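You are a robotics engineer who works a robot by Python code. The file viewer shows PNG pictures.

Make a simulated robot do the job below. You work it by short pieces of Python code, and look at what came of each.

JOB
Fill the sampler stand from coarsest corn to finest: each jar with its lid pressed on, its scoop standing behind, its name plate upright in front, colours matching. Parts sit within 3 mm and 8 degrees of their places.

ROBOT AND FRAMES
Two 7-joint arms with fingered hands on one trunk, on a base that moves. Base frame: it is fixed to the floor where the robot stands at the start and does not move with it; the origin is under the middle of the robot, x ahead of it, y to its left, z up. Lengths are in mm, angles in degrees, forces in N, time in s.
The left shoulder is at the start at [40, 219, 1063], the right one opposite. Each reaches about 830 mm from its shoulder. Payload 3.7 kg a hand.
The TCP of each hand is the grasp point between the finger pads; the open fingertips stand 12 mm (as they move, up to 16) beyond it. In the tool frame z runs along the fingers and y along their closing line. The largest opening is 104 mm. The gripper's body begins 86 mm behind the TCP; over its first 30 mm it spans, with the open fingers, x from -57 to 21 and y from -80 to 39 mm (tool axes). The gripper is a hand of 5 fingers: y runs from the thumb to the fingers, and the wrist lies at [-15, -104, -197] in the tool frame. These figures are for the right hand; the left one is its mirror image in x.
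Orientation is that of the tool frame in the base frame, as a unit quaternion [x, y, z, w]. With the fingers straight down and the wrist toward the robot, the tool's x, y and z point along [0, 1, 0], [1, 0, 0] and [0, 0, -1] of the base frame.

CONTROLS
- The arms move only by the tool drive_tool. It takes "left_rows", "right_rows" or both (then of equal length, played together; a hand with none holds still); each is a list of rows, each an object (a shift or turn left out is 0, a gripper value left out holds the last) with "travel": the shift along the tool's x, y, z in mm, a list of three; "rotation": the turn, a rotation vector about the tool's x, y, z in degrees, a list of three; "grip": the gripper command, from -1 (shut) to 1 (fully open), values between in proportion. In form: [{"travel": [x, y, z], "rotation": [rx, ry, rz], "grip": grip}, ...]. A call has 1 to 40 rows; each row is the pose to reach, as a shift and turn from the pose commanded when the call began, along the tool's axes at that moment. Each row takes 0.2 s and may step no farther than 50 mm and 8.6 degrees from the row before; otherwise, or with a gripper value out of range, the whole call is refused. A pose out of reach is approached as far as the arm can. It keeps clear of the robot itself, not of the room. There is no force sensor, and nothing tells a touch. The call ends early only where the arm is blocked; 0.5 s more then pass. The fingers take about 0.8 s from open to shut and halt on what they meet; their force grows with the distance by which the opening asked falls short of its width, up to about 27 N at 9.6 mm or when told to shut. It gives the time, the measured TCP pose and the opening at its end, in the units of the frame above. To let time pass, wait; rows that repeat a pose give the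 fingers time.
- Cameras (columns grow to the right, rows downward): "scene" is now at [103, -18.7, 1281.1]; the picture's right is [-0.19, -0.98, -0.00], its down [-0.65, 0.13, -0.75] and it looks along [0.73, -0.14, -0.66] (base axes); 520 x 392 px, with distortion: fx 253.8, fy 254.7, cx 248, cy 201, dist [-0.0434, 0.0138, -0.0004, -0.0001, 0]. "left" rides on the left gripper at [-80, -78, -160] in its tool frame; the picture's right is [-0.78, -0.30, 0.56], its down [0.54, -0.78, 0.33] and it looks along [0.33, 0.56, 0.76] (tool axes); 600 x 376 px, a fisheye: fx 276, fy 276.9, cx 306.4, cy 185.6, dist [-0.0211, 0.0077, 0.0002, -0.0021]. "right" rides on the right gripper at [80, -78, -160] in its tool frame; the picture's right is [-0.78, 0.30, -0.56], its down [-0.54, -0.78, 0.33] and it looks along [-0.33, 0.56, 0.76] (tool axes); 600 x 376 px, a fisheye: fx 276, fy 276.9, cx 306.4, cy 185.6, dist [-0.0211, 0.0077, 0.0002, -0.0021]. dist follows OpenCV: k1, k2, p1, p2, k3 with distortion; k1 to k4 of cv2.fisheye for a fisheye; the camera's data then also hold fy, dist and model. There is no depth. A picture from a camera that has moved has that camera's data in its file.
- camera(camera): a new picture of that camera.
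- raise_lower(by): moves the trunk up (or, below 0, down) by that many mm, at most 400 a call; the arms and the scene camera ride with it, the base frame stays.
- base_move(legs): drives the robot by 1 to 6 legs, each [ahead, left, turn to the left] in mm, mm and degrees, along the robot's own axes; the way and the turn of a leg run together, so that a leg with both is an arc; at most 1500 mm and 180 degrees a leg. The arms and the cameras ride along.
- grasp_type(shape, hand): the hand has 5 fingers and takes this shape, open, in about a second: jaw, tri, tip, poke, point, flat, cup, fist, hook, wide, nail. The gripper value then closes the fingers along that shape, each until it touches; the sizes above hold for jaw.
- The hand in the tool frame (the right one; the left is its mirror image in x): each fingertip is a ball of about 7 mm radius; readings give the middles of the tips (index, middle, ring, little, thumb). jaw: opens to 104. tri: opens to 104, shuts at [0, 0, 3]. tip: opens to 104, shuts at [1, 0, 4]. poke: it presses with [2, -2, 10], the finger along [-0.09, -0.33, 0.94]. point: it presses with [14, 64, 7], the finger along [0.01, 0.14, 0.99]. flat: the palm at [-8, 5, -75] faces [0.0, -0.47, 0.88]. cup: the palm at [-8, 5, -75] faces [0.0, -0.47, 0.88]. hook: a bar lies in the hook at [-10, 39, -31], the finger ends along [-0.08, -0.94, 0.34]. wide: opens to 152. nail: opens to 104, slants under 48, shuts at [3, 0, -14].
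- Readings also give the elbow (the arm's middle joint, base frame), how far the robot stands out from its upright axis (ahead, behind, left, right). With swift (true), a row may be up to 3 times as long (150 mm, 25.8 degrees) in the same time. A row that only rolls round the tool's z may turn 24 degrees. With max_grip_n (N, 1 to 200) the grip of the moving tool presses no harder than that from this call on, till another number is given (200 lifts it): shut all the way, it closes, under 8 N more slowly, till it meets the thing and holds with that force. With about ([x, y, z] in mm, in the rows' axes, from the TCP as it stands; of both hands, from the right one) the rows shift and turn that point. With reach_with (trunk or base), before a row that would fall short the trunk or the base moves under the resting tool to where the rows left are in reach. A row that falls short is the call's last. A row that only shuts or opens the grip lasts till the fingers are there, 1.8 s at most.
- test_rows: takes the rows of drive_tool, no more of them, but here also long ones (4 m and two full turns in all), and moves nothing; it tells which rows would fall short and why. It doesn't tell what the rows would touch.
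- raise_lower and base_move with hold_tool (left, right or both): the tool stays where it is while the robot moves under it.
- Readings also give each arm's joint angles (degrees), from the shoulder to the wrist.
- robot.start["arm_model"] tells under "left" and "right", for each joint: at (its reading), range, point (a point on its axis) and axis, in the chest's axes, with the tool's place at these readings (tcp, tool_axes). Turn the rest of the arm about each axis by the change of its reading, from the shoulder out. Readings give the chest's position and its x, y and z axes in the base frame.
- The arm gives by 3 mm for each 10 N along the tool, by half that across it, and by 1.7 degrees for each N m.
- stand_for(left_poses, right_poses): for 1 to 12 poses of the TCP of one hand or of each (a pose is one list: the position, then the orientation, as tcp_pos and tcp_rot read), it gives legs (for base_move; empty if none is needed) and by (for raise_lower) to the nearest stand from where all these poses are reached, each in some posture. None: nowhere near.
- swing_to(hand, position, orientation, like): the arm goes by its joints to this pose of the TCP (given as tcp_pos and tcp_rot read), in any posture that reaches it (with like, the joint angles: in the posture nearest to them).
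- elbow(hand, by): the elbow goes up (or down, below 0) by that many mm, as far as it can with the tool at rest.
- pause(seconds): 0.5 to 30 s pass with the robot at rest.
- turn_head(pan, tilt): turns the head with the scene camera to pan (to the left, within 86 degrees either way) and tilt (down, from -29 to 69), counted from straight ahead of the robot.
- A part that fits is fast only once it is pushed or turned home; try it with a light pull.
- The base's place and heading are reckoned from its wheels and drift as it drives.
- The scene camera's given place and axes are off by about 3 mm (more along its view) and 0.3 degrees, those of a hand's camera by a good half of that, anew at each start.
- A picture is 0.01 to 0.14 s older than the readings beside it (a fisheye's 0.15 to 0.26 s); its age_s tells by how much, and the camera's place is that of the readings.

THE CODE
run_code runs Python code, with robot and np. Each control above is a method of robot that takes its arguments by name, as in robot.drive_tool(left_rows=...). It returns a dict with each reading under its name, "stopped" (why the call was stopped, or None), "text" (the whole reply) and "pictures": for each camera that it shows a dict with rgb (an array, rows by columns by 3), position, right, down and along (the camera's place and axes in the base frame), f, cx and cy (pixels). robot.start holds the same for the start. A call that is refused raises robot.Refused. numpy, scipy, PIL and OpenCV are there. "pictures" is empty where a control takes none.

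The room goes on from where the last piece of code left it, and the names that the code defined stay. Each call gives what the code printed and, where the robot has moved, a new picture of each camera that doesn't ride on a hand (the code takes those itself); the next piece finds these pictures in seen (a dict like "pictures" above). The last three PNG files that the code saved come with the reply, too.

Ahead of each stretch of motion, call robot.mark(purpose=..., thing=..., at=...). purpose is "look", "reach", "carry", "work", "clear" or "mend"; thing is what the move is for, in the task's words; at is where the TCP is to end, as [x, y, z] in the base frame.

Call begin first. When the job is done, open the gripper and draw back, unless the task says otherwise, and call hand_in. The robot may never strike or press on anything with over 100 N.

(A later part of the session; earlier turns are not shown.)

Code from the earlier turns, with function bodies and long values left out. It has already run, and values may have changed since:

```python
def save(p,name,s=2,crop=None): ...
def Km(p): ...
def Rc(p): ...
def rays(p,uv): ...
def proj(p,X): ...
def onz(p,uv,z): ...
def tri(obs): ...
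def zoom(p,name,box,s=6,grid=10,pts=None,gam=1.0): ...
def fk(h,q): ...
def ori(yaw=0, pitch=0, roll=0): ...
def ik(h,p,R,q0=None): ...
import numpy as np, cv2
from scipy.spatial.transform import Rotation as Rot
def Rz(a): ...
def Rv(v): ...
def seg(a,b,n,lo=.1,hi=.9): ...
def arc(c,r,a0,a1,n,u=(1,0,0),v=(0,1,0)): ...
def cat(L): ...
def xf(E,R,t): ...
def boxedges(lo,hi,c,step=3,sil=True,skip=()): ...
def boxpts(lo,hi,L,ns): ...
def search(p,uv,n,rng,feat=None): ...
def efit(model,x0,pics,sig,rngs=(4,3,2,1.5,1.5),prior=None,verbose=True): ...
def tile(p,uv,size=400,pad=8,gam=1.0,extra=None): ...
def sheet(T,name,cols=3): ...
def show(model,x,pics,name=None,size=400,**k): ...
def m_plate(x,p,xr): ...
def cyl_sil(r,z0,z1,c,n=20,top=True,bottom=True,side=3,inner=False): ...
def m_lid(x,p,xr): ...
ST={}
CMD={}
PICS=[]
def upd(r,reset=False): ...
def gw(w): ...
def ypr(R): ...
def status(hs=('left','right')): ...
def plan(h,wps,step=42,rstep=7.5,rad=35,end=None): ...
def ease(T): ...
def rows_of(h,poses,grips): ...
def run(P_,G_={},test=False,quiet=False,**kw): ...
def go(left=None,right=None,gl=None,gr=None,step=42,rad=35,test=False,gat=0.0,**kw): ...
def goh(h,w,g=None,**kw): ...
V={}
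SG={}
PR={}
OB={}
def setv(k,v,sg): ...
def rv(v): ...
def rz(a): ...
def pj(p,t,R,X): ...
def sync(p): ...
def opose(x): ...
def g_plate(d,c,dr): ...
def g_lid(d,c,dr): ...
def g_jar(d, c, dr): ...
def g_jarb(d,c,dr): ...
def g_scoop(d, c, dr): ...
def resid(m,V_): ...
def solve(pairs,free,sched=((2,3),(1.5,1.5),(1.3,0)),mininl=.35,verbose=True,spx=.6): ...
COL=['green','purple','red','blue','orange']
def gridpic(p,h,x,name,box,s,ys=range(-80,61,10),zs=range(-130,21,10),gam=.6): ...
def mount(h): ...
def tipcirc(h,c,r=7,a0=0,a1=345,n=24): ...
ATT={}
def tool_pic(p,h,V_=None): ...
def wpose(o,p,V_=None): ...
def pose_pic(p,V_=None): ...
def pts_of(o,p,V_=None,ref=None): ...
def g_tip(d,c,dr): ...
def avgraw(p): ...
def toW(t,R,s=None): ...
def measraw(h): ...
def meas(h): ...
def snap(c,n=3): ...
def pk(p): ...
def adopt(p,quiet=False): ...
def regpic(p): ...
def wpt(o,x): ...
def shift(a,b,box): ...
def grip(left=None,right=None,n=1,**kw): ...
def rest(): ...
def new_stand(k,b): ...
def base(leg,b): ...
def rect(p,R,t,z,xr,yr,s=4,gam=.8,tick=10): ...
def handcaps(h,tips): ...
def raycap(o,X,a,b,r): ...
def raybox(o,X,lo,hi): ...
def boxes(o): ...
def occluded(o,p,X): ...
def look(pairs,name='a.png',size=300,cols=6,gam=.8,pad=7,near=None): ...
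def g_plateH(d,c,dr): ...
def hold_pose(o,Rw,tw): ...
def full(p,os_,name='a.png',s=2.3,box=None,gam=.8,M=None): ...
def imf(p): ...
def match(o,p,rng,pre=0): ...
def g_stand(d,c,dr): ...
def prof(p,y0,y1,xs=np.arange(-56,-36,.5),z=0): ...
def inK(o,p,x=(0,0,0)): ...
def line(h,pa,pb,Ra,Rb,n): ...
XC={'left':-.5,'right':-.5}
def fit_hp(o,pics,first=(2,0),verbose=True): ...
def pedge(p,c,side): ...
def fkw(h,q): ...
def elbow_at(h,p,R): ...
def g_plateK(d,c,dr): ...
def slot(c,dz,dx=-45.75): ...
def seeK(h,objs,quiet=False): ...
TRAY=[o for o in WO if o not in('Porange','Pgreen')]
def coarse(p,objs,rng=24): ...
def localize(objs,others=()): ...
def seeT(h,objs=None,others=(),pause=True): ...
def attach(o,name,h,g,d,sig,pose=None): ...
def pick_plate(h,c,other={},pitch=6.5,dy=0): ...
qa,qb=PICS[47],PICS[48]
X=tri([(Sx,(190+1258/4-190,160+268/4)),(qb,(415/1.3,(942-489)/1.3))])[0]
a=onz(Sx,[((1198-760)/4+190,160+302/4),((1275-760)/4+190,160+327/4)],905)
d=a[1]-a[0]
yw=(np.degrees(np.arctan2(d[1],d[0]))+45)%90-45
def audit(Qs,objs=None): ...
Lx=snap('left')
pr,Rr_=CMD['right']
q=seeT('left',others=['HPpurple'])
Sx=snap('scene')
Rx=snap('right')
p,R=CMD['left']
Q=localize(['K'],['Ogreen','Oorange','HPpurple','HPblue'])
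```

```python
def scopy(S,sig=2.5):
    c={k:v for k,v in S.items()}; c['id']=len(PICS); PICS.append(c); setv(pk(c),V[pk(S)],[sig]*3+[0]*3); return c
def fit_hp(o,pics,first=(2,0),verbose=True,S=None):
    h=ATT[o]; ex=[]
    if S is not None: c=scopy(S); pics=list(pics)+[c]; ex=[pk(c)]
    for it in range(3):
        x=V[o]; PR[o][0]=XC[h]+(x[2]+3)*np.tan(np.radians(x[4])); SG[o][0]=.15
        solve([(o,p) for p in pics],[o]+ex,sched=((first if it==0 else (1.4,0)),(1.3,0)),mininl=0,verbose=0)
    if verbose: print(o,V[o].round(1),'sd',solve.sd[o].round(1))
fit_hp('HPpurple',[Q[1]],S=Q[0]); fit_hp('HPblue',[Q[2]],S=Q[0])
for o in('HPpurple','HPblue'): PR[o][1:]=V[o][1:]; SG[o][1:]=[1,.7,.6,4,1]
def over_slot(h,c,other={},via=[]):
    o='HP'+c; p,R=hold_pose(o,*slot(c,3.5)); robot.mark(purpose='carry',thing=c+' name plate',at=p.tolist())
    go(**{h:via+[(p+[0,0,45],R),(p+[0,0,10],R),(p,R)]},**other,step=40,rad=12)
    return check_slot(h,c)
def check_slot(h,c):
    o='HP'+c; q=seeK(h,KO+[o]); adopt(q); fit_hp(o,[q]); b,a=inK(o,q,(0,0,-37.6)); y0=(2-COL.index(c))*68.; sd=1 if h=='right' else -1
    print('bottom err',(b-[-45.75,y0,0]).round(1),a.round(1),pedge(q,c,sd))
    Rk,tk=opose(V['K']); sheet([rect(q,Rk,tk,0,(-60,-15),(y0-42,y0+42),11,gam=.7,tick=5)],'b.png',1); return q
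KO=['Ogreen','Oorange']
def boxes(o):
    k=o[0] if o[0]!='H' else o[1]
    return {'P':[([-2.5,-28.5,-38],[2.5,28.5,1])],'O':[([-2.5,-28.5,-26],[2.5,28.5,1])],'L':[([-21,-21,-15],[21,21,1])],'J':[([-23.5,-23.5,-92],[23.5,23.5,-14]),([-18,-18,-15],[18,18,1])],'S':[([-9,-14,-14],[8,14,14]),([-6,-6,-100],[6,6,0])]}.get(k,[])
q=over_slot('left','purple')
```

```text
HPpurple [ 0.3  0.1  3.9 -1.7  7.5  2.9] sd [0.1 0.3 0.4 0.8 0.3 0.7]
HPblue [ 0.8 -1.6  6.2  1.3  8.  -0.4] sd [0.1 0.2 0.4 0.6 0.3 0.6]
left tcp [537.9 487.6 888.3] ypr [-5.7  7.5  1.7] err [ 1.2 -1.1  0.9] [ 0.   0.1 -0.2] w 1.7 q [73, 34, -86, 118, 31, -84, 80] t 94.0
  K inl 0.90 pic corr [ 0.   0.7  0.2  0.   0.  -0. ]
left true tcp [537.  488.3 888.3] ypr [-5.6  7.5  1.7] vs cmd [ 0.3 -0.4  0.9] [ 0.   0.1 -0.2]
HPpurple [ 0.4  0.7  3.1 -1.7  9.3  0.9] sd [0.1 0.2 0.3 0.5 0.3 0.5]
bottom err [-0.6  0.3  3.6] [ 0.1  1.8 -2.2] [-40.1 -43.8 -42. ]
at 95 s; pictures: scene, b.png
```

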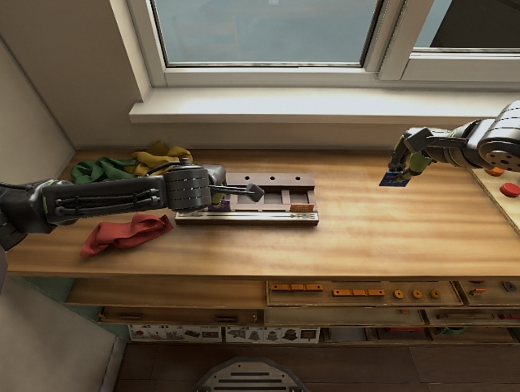

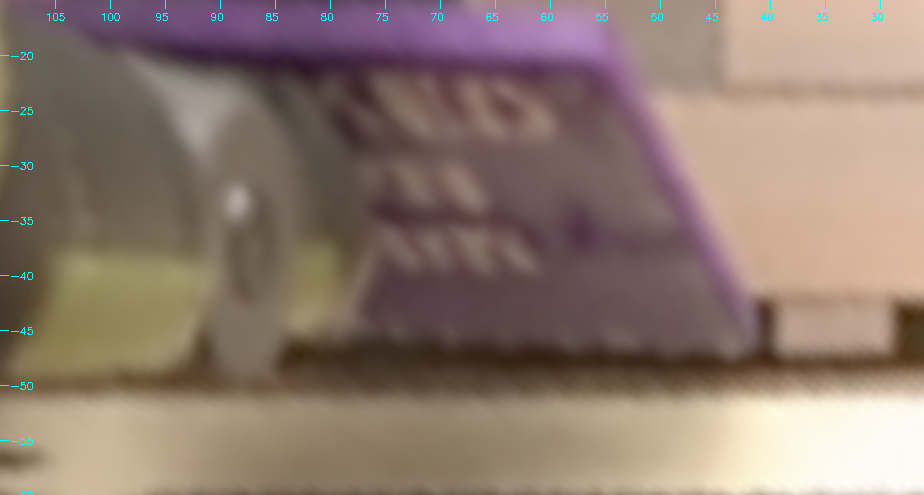

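```python
def rect_ov(q,o,xr,yr,s=11,z=0,gam=.7):
    Rk,tk=opose(V['K']); im=rect(q,Rk,tk,z,xr,yr,s,gam=gam,tick=5); X=pts_of(o,q)[0]; X=(X[~occluded(o,q,X)]-tk)@Rk; c=Rk.T@(pose_pic(q)[0]-tk)
    D=c+(X-c)*((z-c[2])/(X[:,2]-c[2]))[:,None]
    for x,y,_ in D: cv2.circle(im,(int((yr[1]-y)*s),int((xr[1]-x)*s)),1,(0,255,255),-1)
    return im
def check_slot(h,c):
    o='HP'+c; q=seeK(h,KO+[o]); adopt(q); fit_hp(o,[q]); b,a=inK(o,q,(0,0,-37.6)); y0=(2-COL.index(c))*68.
    print('bottom err',(b-[-45.75,y0,0]).round(1),a.round(1))
    sheet([rect_ov(q,o,(-58,-15),(y0-40,y0+40))],'b.png',1); return q
def nudge_slot(h,c,dz=1.3):
    p,R=hold_pose('HP'+c,*slot(c,dz)); run({h:[(p+[0,0,1],R),(p,R)]},quiet=True); return check_slot(h,c)
q=nudge_slot('left','purple')
```

```text
K inl 0.89 pic corr [ 0.5  0.4 -0.1  0.   0.  -0. ]
left true tcp [536.8 487.4 885.6] ypr [-3.1  9.6  1.4] vs cmd [ 0.2 -0.7 -0.4] [-0.3 -0.2  0.2]
HPpurple [ 0.5  0.3  3.6 -1.6  9.   0.9] sd [0.1 0.2 0.3 0.5 0.3 0.6]
bottom err [ 0.6 -1.2  1.4] [-0.3 -0.5  0.2]
at 96 s; pictures: scene, b.png
```

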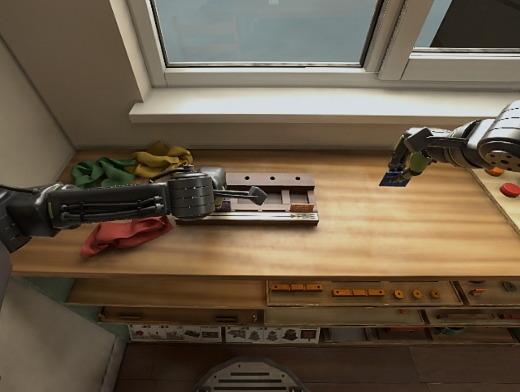

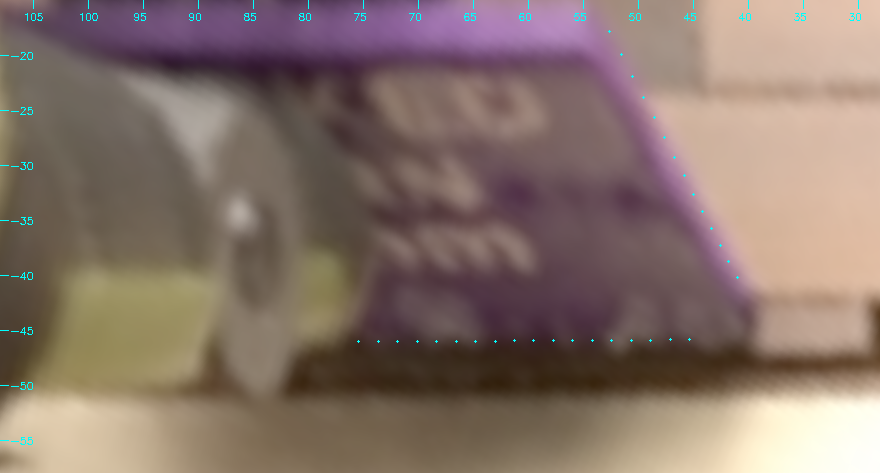

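```python
def insert_plate(h,c,q):
    o='HP'+c; b,a=inK(o,q,(0,0,-37.6)); y0=(2-COL.index(c))*68.; Rk,tk=opose(V['K']); d=Rk@np.r_[-45.75-b[0],y0-b[1],0]; p,R=CMD[h]; z=b[2]
    run({h:[(p+d,R),(p+d+[0,0,-z-1],R),(p+d+[0,0,-z-4.5],R)]},quiet=True)
    q2=seeK(h,KO+[o]); e=tool_pic(q2,h)[0]-CMD[h][0]; print('follow err',e.round(1))
    box=(230,195,300,260) if h=='right' else (310,195,380,260)
    sheet([full(p_,[],None,box=box,s=6,gam=.6) for p_ in (q,q2)],'a.png'); return e
def seat_plate(h,c):
    p,R=CMD[h]; run({h:[(p+[0,0,-4],R),(p+[0,0,-7.5],R)]})
    robot.mark(purpose='clear',thing=c+' name plate',at=(p+[0,0,110]).tolist()); grip(**{h:gw(18)})
    Rk,t_=slot(c,-12); OB['O'+c]=(g_plateK,'d_plate'); setv('O'+c,np.r_[t_,0,0,V['K'][5]],[2,2,1,.5,5,1.5]); KO.append('O'+c)
e=insert_plate('left','purple',q)
```

```text
K inl 0.88 pic corr [ 0.8  0.9  0.4  0.   0.  -0. ]
follow err [-0.4  0.7 -0. ]
at 97 s; pictures: scene, a.png
```

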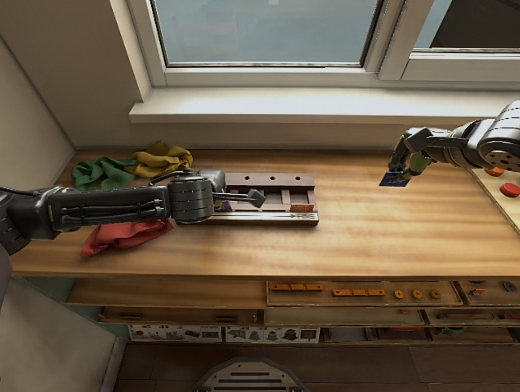

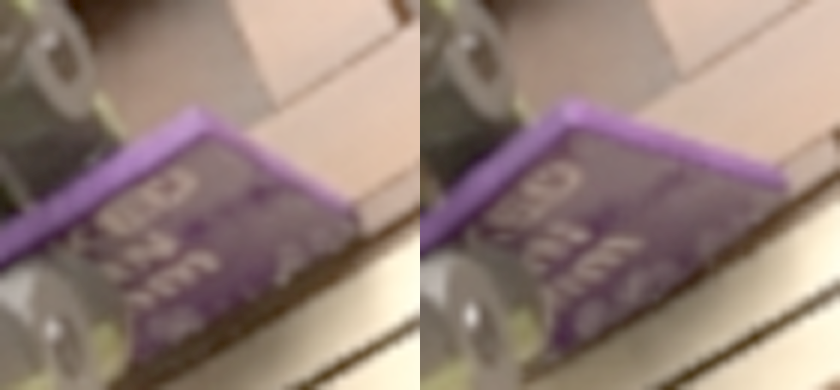

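```python
q2=PICS[-1]; o='HPpurple'; keep=V[o].copy()
setv(o,keep+[0,2,0,-10,0,0],[.15,4,2,8,4,2]); fit_hp(o,[q2],first=(4,0)); 
print(inK(o,q2,(0,-27.45,-37.6)),inK(o,q2,(0,27.45,-37.6))[0])
sheet([rect_ov(q2,o,(-58,-10),(68-45,68+45))],'b.png',1); full(q2,[o],box=(270,170,410,300),s=6)
Sx=snap('scene'); zoom(Sx,'c.png',(195,185,255,225),12,gam=.6)
```

```text
HPpurple [  1.    1.7   4.6 -16.7  11.6  -2.5] sd [0.1 0.4 0.4 1.  0.5 1.1]
(array([-49.81,  33.93,   5.17]), array([-15.33,   1.93,  -4.38])) [-45.91  86.72  -9.4 ]
at 97 s; pictures: b.png, a.png, c.png
```

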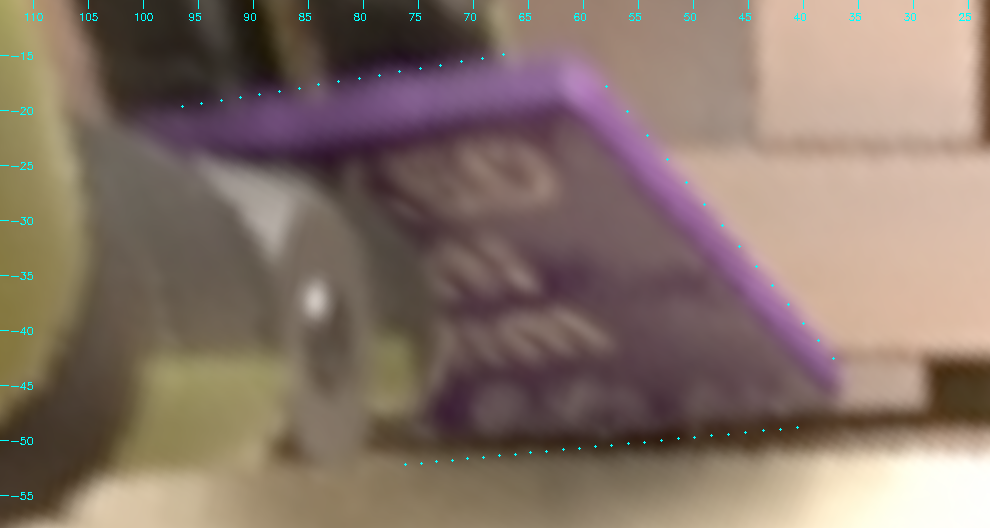

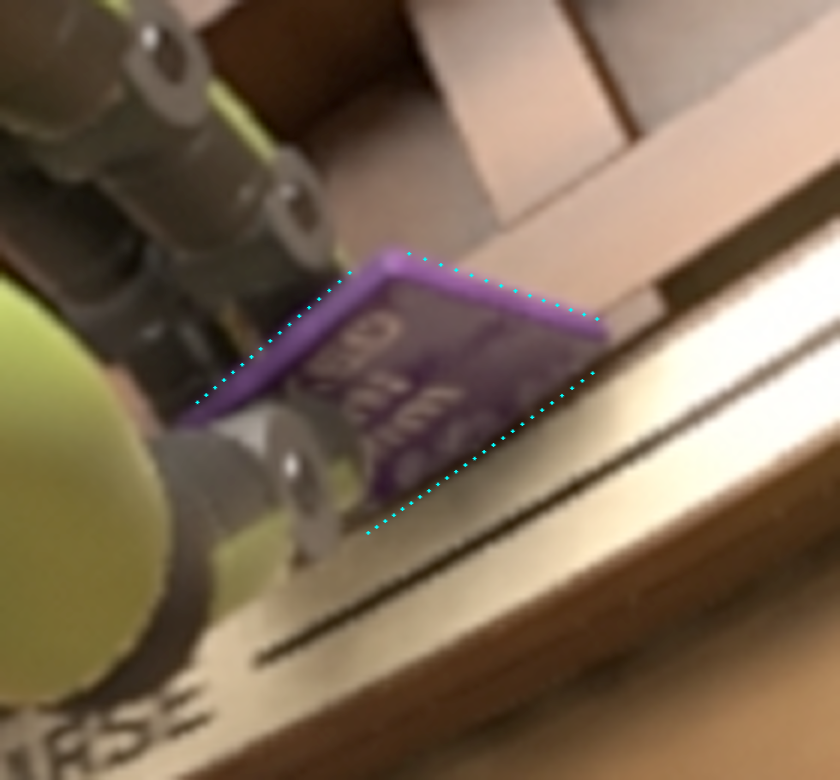

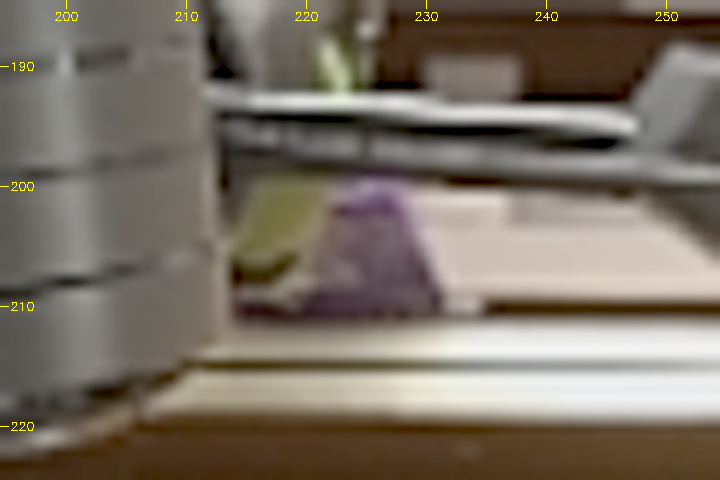

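```python
XC['left']=.6
def g_plateT(d,c,dr):
    def g(d): return [-d[2]/2,-d[0]/2,-d[1]],[d[2]/2,d[0]/2,0]
    lo,hi=g(dr); L=[l for l in boxedges(lo,hi,c) if l[0]==2 or l[4]==1]; lo,hi=g(d); return boxpts(lo,hi,L,(0,26,20))
OB[o]=(g_plateT,'d_plate'); setv(o,[1.7,2,3,-13,9.3,0.9],[.15,4,3,8,1,1]); fit_hp(o,[q2],first=(3,0))
print(inK(o,q2,(0,-27.45,-37.6)),inK(o,q2,(0,27.45,-37.6))[0])
sheet([rect_ov(q2,o,(-58,-10),(68-45,68+45))],'b.png',1)
cur_=V[o].copy(); OB[o]=(g_plateH,'d_plate'); setv(o,keep,[.15,2,3,1.5,4,2]); fit_hp(o,[q]); print('before',inK(o,q,(0,-27.45,-37.6))); V[o]=cur_; OB[o]=(g_plateT,'d_plate')
```

```text
HPpurple [  1.6   3.1   3.1 -14.4   8.9   0.4] sd [0.1 0.3 0.4 0.9 0.9 0.8]
(array([-45.9 ,  36.46,   2.29]), array([-12.99,  -0.43,  -1.33])) [-44.59  89.94 -10.05]
HPpurple [ 1.4  0.8  2.  -2.6  9.4 -0.4] sd [0.1 0.3 0.4 0.7 0.3 0.7]
before (array([-44.79,  39.24,   0.49]), array([-1.2 , -0.13, -1.11]))
at 97 s; pictures: b.png
```

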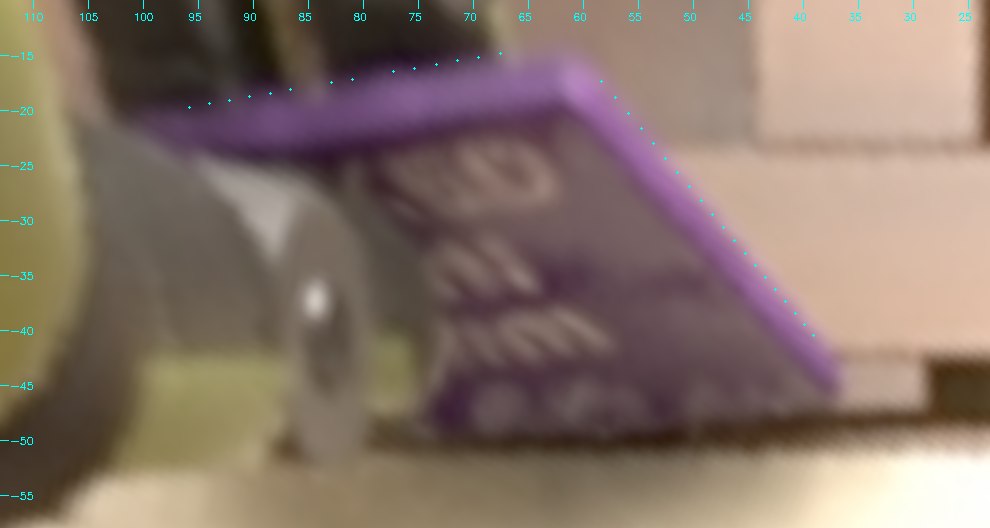

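```python
PH=39.0; V['d_plate'][1]=PH; XC={'left':-.1,'right':-.4}
adopt(q2); Rk,tk=opose(V['K']); Rp,tp_=wpose(o,q2); Nl=np.array([0,-27.45,-PH]); N=Rk.T@(tp_+Rp@Nl-tk); print(N)
Rp0=Rk.T@Rp; v0=np.degrees(Rot.from_matrix(Rp0).as_rotvec())
rows=[]
for y,z,f in[(38.5,2.3,.92),(40.6,2.0,.77),(40.6,0,.55),(40.5,-3,.3),(40.5,-6.5,0)]:
    Rw=Rk@rv(v0*[f,1,.5+.5*f]); tw=tk+Rk@[N[0],y,z]-Rw@Nl; rows.append(hold_pose(o,Rw,tw))
print([ (r_[0].round(1),ypr(r_[1]).round(1)) for r_ in rows])
robot.mark(purpose='mend',thing='purple name plate',at=rows[-1][0].tolist())
run({'left':rows})
q3=seeK('left',KO+[o]); print(tool_pic(q3,'left')[0]-CMD['left'][0])
sheet([rect_ov(q3,o,(-58,-10),(68-45,68+45))],'b.png',1)
```

```text
left true tcp [535.8 489.4 879.7] ypr [-3.1  9.6  1.4] vs cmd [-0.4  0.7 -0. ] [-0. -0. -0.]
[-45.89  36.14   0.92]
[(array([535.9, 491.2, 881.6]), array([-3.2,  9.6,  2.4])), (array([535.8, 492.3, 882.4]), array([-3.5,  9.6,  4.4])), (array([535.7, 490.7, 881.9]), array([-3.8,  9.5,  7.3])), (array([535.5, 488.8, 880.5]), array([-4.1,  9.5, 10.6])), (array([535.3, 486.5, 878.8]), array([-4.6,  9.3, 14.5]))]
left tcp [535.1 485.2 876.8] ypr [-4.5  9.2 15.1] err [-0.2 -1.3 -2. ] [0.6 0.1 0.1] w 0.8 q [76, 25, -92, 114, 27, -98, 80] t 98.5
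  K inl 0.88 pic corr [ 0.1  0.7 -0.3  0.1 -0.   0.1]
[-0.46 -0.31 -0.59]
at 99 s; pictures: scene, b.png
```

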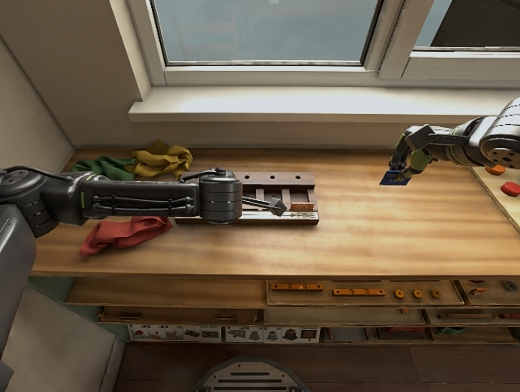

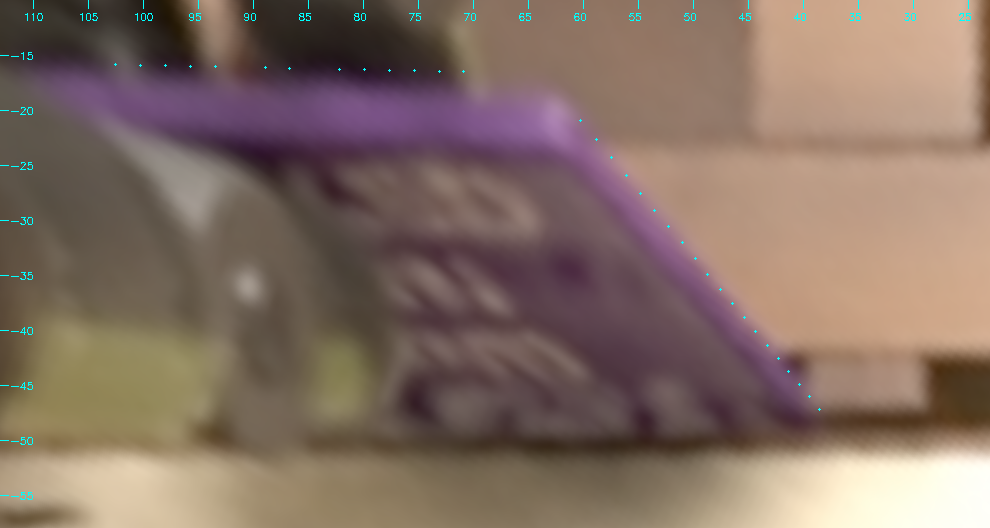

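```python
def seat_plate(h,c,d=7.5):
    p,R=CMD[h]; run({h:[(p+[0,0,-d*.55],R),(p+[0,0,-d],R)]})
    robot.mark(purpose='clear',thing=c+' name plate',at=(p+[0,0,110]).tolist()); grip(**{h:gw(18)})
    Rk,t_=slot(c,-12.5); OB['O'+c]=(g_plateK,'d_plate'); setv('O'+c,np.r_[t_,0,0,V['K'][5]],[2,2,1,.5,5,1.5]); KO.append('O'+c)
seat_plate('left','purple',5.3)
def check_slot(h,c):
    o='HP'+c; q=seeK(h,KO+[o]); adopt(q); fit_hp(o,[q]); b,a=inK(o,q,(0,0,-PH)); y0=(2-COL.index(c))*68.
    print('bottom err',(b-[-45.75,y0,0]).round(1),a.round(1))
    sheet([rect_ov(q,o,(-58,-15),(y0-40,y0+40))],'b.png',1); return q
def over_slot(h,c,other={},via=[]):
    o='HP'+c; p,R=hold_pose(o,*slot(c,4.5)); robot.mark(purpose='carry',thing=c+' name plate',at=p.tolist())
    go(**{h:via+[(p+[0,0,45],R),(p+[0,0,10],R),(p,R)]},**other,step=40,rad=12)
    return check_slot(h,c)
fit_hp('HPblue',[Q[2]])
p,R=CMD['left']
q=over_slot('right','blue',other={'left':[(p+[0,0,45],R),([560,630,975],ori(-2,5))]})
print(ST['left_elbow'])
```

```text
left tcp [535.  486.7 872.7] ypr [-4.7  9.2 15. ] err [-0.3  0.2 -0.8] [ 0.4  0.1 -0. ] w 0.8 q [75, 25, -92, 114, 27, -97, 80] t 99.7
left tcp [535.  486.9 872.7] ypr [-4.6  9.2 14.9] err [-0.3  0.4 -0.8] [0.4 0.1 0. ] w 16.3 q [75, 25, -92, 114, 27, -97, 80] t 101.0
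  tips left [[-9.2, 16.3, 3.9], [8.9, 15.6, 3.8], [-0.2, -16.8, 2.6]]
HPblue [ 0.7 -1.7  6.4  1.1  6.7 -0.5] sd [0.1 0.2 0.3 0.5 0.3 0.6]
left tcp [559.7 627.6 975.6] ypr [-2.2  4.9  0.3] err [-0.3 -2.4  0.6] [ 0.3  0.  -0.2] w 16.3 q [79, 57, -74, 119, 52, -78, 62] t 103.8
right tcp [530.1 354.8 890. ] ypr [-1.7  6.9 -1.1] err [-0.9  0.3  2.6] [-0.  -0.1  0.2] w 0.1 q [73, 30, -86, 116, 31, -90, 84] t 103.8
  K inl 0.86 pic corr [-0.9  0.1 -0.2 -0.2 -0.1  0. ]
right true tcp [529.7 355.1 887.8] ypr [-1.7  6.7 -1.1] vs cmd [-1.3  0.6  0.4] [0.  0.1 0.1]
HPblue [ 0.8 -1.5  6.1  1.   7.3 -0.3] sd [0.1 0.2 0.3 0.5 0.3 0.6]
bottom err [-1.7  0.8  4.7] [-0.1  0.6  0.3]
[272.1, 892.6, 1118.7]
at 104 s; pictures: scene, b.png
```

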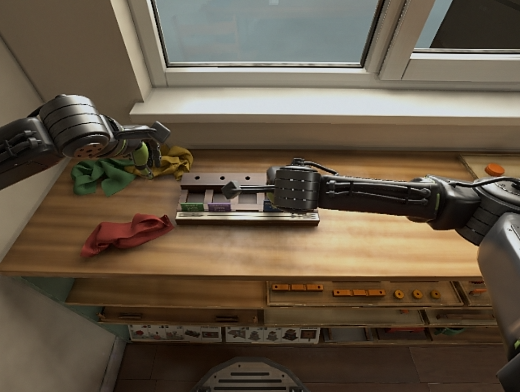

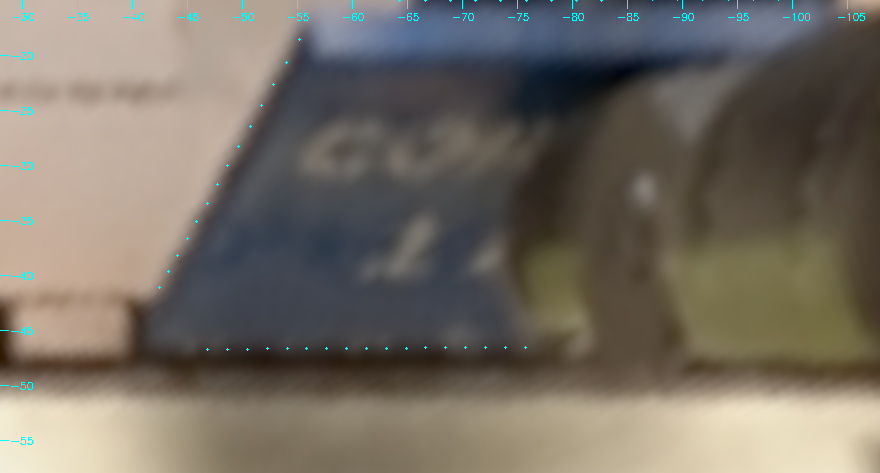

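```python
q=nudge_slot('right','blue',2.2)
```

```text
K inl 0.86 pic corr [ 0.1 -0.3  0.  -0.1 -0.   0. ]
right true tcp [531.6 353.7 885.5] ypr [-2.3  7.2 -1.1] vs cmd [ 0.6 -0.5  0.2] [-0.1  0.2 -0.3]
HPblue [ 0.7 -1.4  6.3  1.5  6.9 -0.2] sd [0.1 0.2 0.3 0.5 0.3 0.6]
bottom err [ 0.7 -0.1  2.6] [ 0.4 -0.2 -0.2]
at 106 s; pictures: scene, b.png
```

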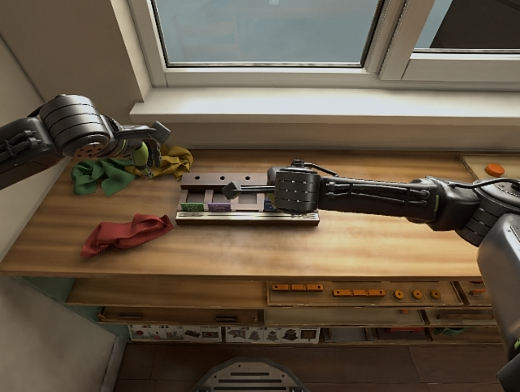

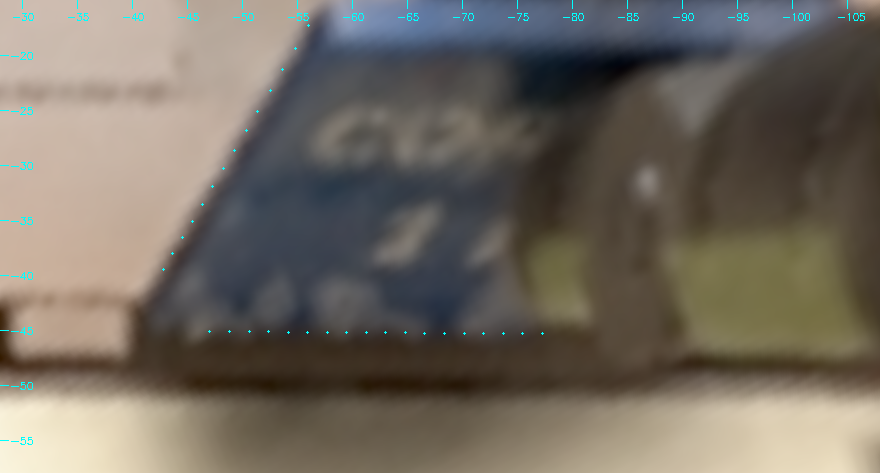

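```python
def insert_plate(h,c,q,dx=-45.95):
    o='HP'+c; b,a=inK(o,q,(0,0,-PH)); y0=(2-COL.index(c))*68.; Rk,tk=opose(V['K']); d=Rk@np.r_[dx-b[0],y0-b[1],0]; p,R=CMD[h]; z=b[2]
    run({h:[(p+d,R),(p+d+[0,0,-z-.5],R),(p+d+[0,0,-z-3.5],R)]},quiet=True)
    q2=seeK(h,KO+[o]); e=tool_pic(q2,h)[0]-CMD[h][0]; print('follow err',e.round(1))
    box=(230,195,300,260) if h=='right' else (310,195,380,260)
    sheet([full(p_,[],None,box=box,s=6,gam=.6) for p_ in (q,q2)],'a.png'); return e
e=insert_plate('right','blue',q)
```

```text
K inl 0.86 pic corr [-0.5 -0.2 -0.1 -0.1 -0.  -0. ]
follow err [ 0.4 -0.3  4.7]
at 107 s; pictures: scene, a.png
```

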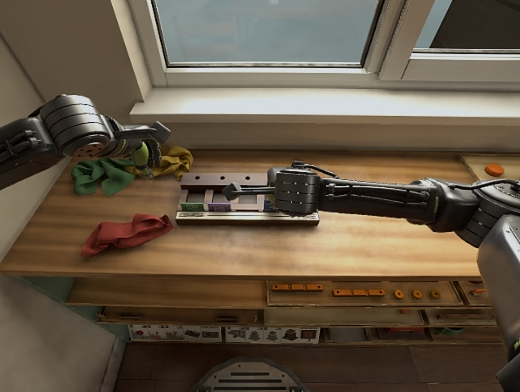

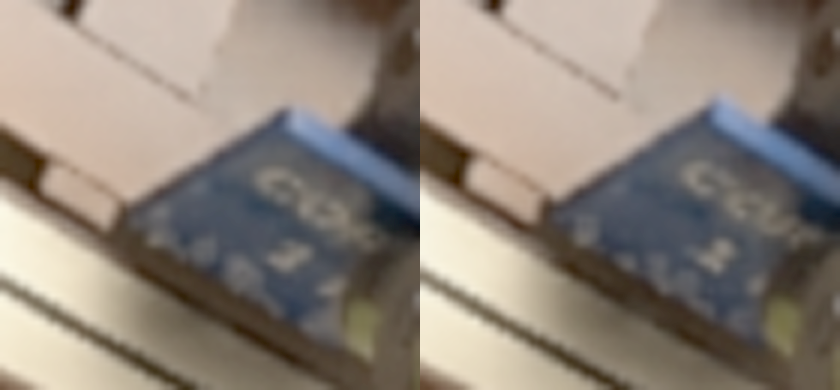

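```python
q2=PICS[-1]; Rk,tk=opose(V['K'])
sheet([rect(p_,Rk,tk,0,(-56,-30),(-108,-28),11,gam=.6,tick=2) for p_ in (q,q2)],'b.png',1)
fit_hp('HPblue',[q2]); print(inK('HPblue',q2,(0,0,-PH)))
for p_ in (q,q2): print(np.round(prof(p_,-68,-50,np.arange(-50,-41,.5))))
```

```text
HPblue [ 1.1 -1.5  7.5  1.7  7.6 -0.7] sd [0.1 0.2 0.3 0.5 0.3 0.6]
(array([-45.64, -68.3 ,   2.39]), array([ 0.64,  0.23, -0.63]))
[13. 15. 19. 23. 24. 23. 22. 21. 22. 26. 32. 37. 40. 41. 42. 43. 44. 45.]
[18. 17. 19. 19. 19. 17. 17. 20. 26. 34. 40. 41. 39. 38. 38. 39. 40. 40.]
at 107 s; pictures: b.png
```

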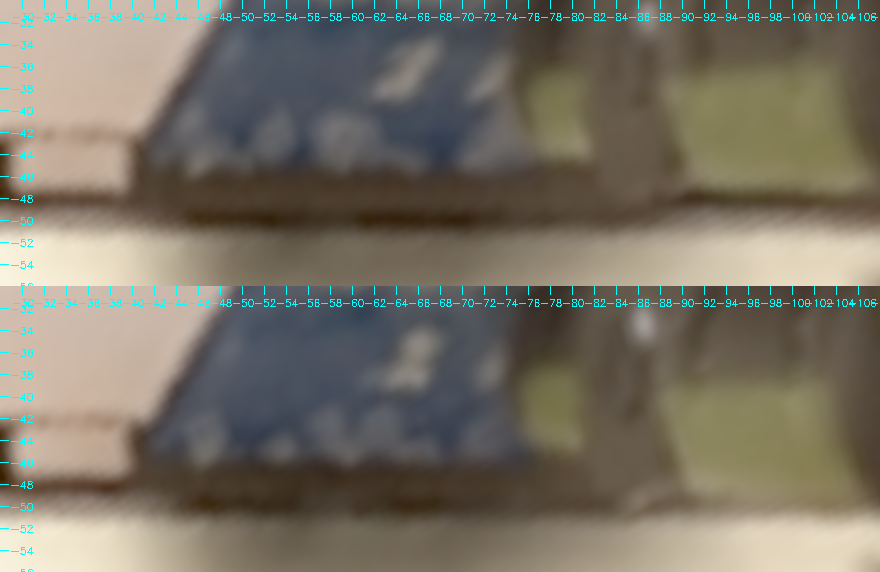

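```python
XC={'left':.15,'right':.75}
p,R=CMD['right']; a=Rk@[-1.8,.3,0]
robot.mark(purpose='mend',thing='blue name plate',at=(p+a).tolist())
run({'right':[(p+[0,0,6],R),(p+a+[0,0,6.2],R),(p+a+[0,0,3.5],R),(p+a+[0,0,.5],R)]},quiet=True)
q3=seeK('right',KO+['HPblue']); print(tool_pic(q3,'right')[0]-CMD['right'][0])
sheet([rect(p_,Rk,tk,0,(-56,-30),(-108,-28),11,gam=.6,tick=2) for p_ in (q3,)],'b.png',1)
```

```text
K inl 0.87 pic corr [-0.7 -0.4 -1.3 -0.1 -0.1 -0. ]
[ 0.99 -0.21  2.44]
at 109 s; pictures: scene, b.png
```

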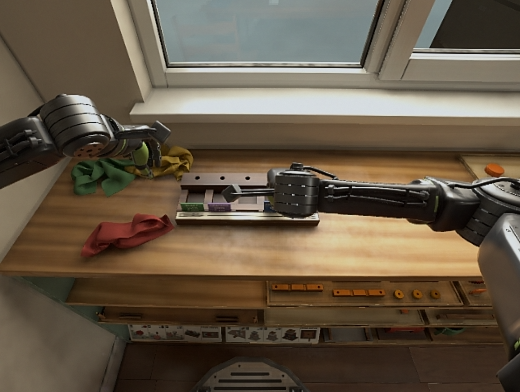

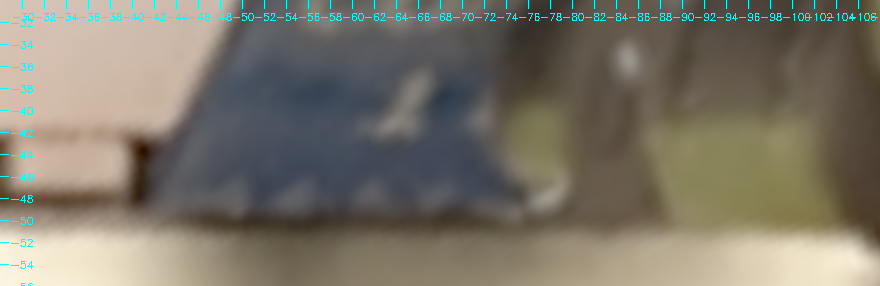

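```python
p,R=CMD['right']; a=Rk@[0,1.5,0]
run({'right':[(p+a*.5+[0,0,2.5],R),(p+a+[0,0,2.5],R),(p+a+[0,0,0],R),(p+a+[0,0,-2.5],R)]},quiet=True)
q4=seeK('right',KO+['HPblue']); print(tool_pic(q4,'right')[0]-CMD['right'][0])
sheet([rect(p_,Rk,tk,0,(-56,-15),(-108,-28),11,gam=.6,tick=2) for p_ in (q3,q4)],'b.png',1)
```

```text
K inl 0.86 pic corr [-0.6  0.1 -0.9 -0.1 -0.  -0. ]
[ 1.35 -0.94  4.69]
at 110 s; pictures: scene, b.png
```

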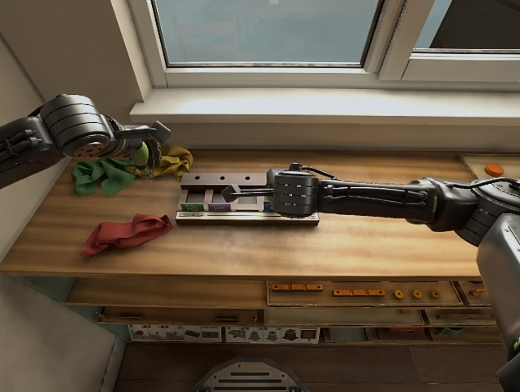

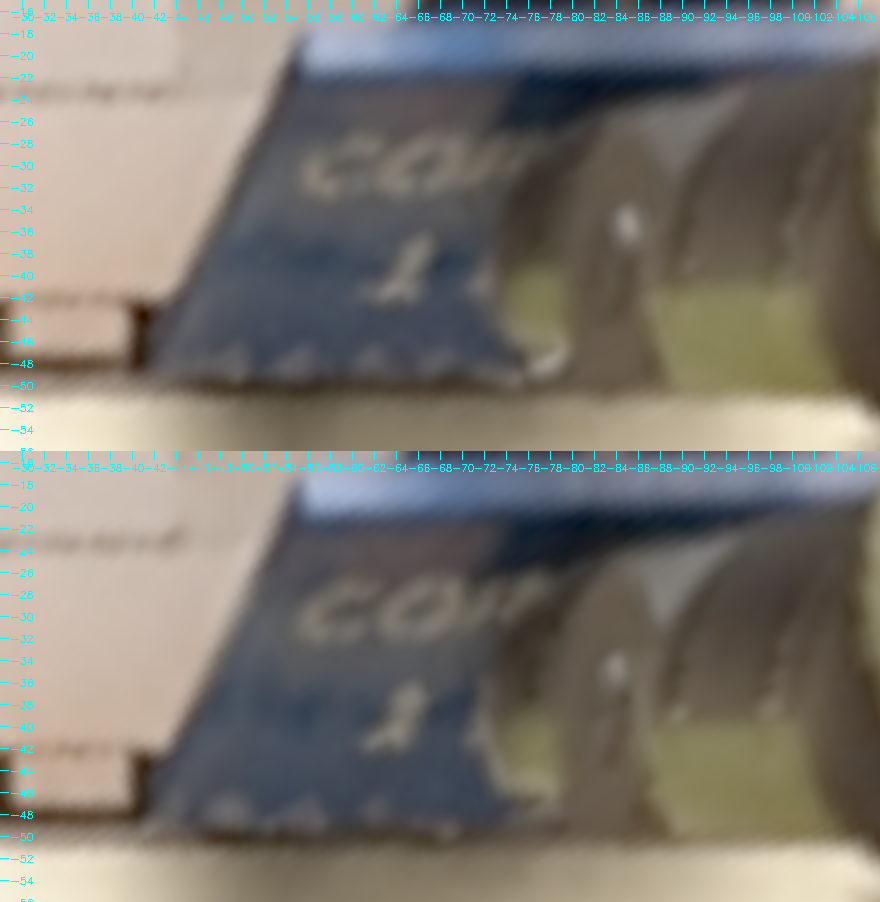

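```python
p,R=CMD['right']; a=Rk@[2.2,-.8,0]
run({'right':[(p+[0,0,6],R),(p+a+[0,0,6.3],R)]},quiet=True)
q5=seeK('right',KO+['HPblue']); t5=tool_pic(q5,'right')[0]; print(t5-CMD['right'][0],t5-tool_pic(q4,'right')[0])
fit_hp('HPblue',[q4]); print('contact',inK('HPblue',q4,(0,0,-PH))); fit_hp('HPblue',[q5]); print(inK('HPblue',q5,(0,0,-PH)))
sheet([rect(p_,Rk,tk,0,(-56,-15),(-108,-28),11,gam=.6,tick=2) for p_ in (q5,)],'b.png',1)
```

```text
K inl 0.85 pic corr [-0.4  0.9 -0.4 -0.1 -0.  -0. ]
[-0.45 -0.31 -0.21] [ 0.36 -0.26  1.41]
HPblue [ 2.6 -2.4  6.4  0.7 11.2  0.6] sd [0.1 0.2 0.3 0.5 0.3 0.6]
contact (array([-47.15, -68.59,  -0.45]), array([-0.36,  3.51,  0.55]))
HPblue [ 2.2 -2.   5.9  0.8  9.7  0.9] sd [0.1 0.2 0.3 0.5 0.3 0.6]
(array([-46.25, -68.44,   0.37]), array([-0.37,  2.38,  0.87]))
at 112 s; pictures: scene, b.png
```

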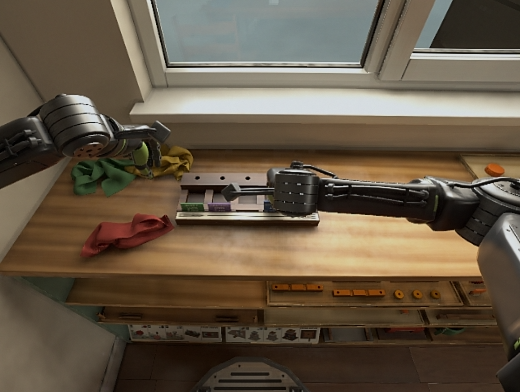

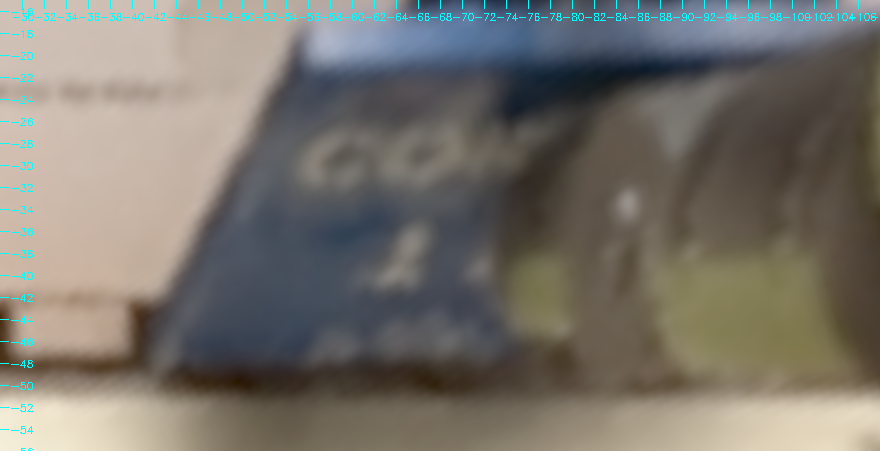

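```python
adopt(q5); p,R=CMD['right']; a=Rk@[.75,.4,0]; R2=rz(-1.1)@R
robot.mark(purpose='carry',thing='blue name plate',at=(p+a+[0,0,-12]).tolist())
run({'right':[(p+a+[0,0,.8],R2),(p+a+[0,0,-1],R2),(p+a+[0,0,-4],R2)]},quiet=True)
q6=seeK('right',KO+['HPblue']); t6=tool_pic(q6,'right')[0]; print(t6-CMD['right'][0])
sheet([rect(p_,Rk,tk,0,(-56,-15),(-108,-28),11,gam=.6,tick=2) for p_ in (q6,)],'b.png',1)
```

```text
right true tcp [530.7 354.5 883.5] ypr [-2.2  7.4 -1.2] vs cmd [-0.4 -0.3 -0.2] [-0.1 -0.2  0. ]
  K inl 0.86 pic corr [-0.6  0.6 -0.1 -0.1 -0.  -0.1]
[0.48 0.91 1.84]
at 113 s; pictures: scene, b.png
```

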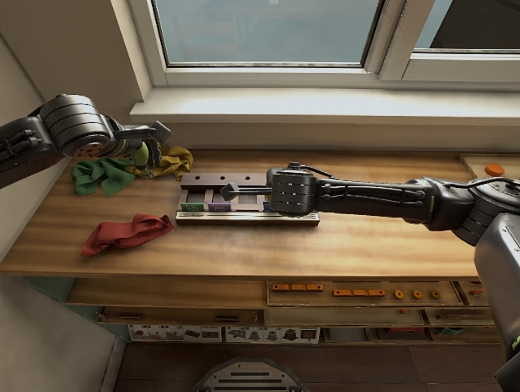

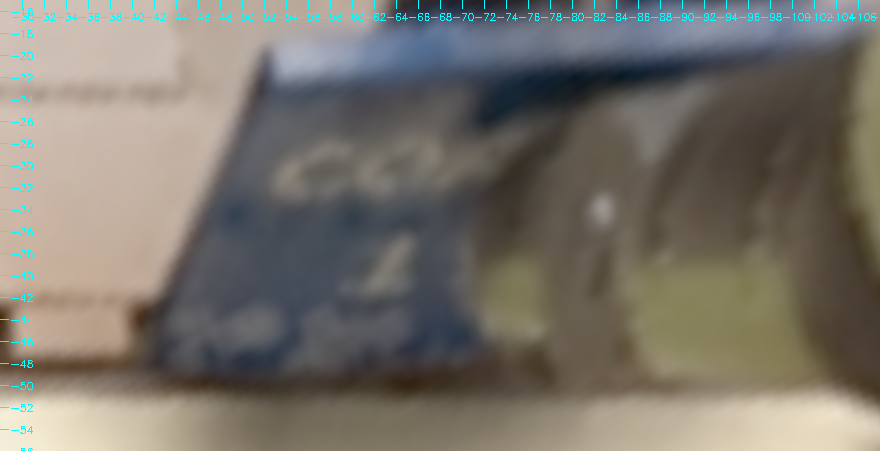

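```python
p,R=CMD['right']; a=Rk@[-.2,2.8,0]
run({'right':[(p+a*.35+[0,0,2.3],R),(p+a+[0,0,2.3],R),(p+a+[0,0,0],R),(p+a*.8+[0,0,-3],R)]},quiet=True)
q7=seeK('right',KO+['HPblue']); t7=tool_pic(q7,'right')[0]; print(t7-CMD['right'][0],t7-t6)
sheet([rect(p_,Rk,tk,0,(-56,-15),(-108,-28),11,gam=.6,tick=2) for p_ in (q7,)],'b.png',1)
```

```text
K inl 0.87 pic corr [-1.1  0.2 -0.1 -0.1 -0.   0. ]
[ 0.57 -0.83 -1.18] [ 0.02  0.5  -6.02]
at 115 s; pictures: scene, b.png
```

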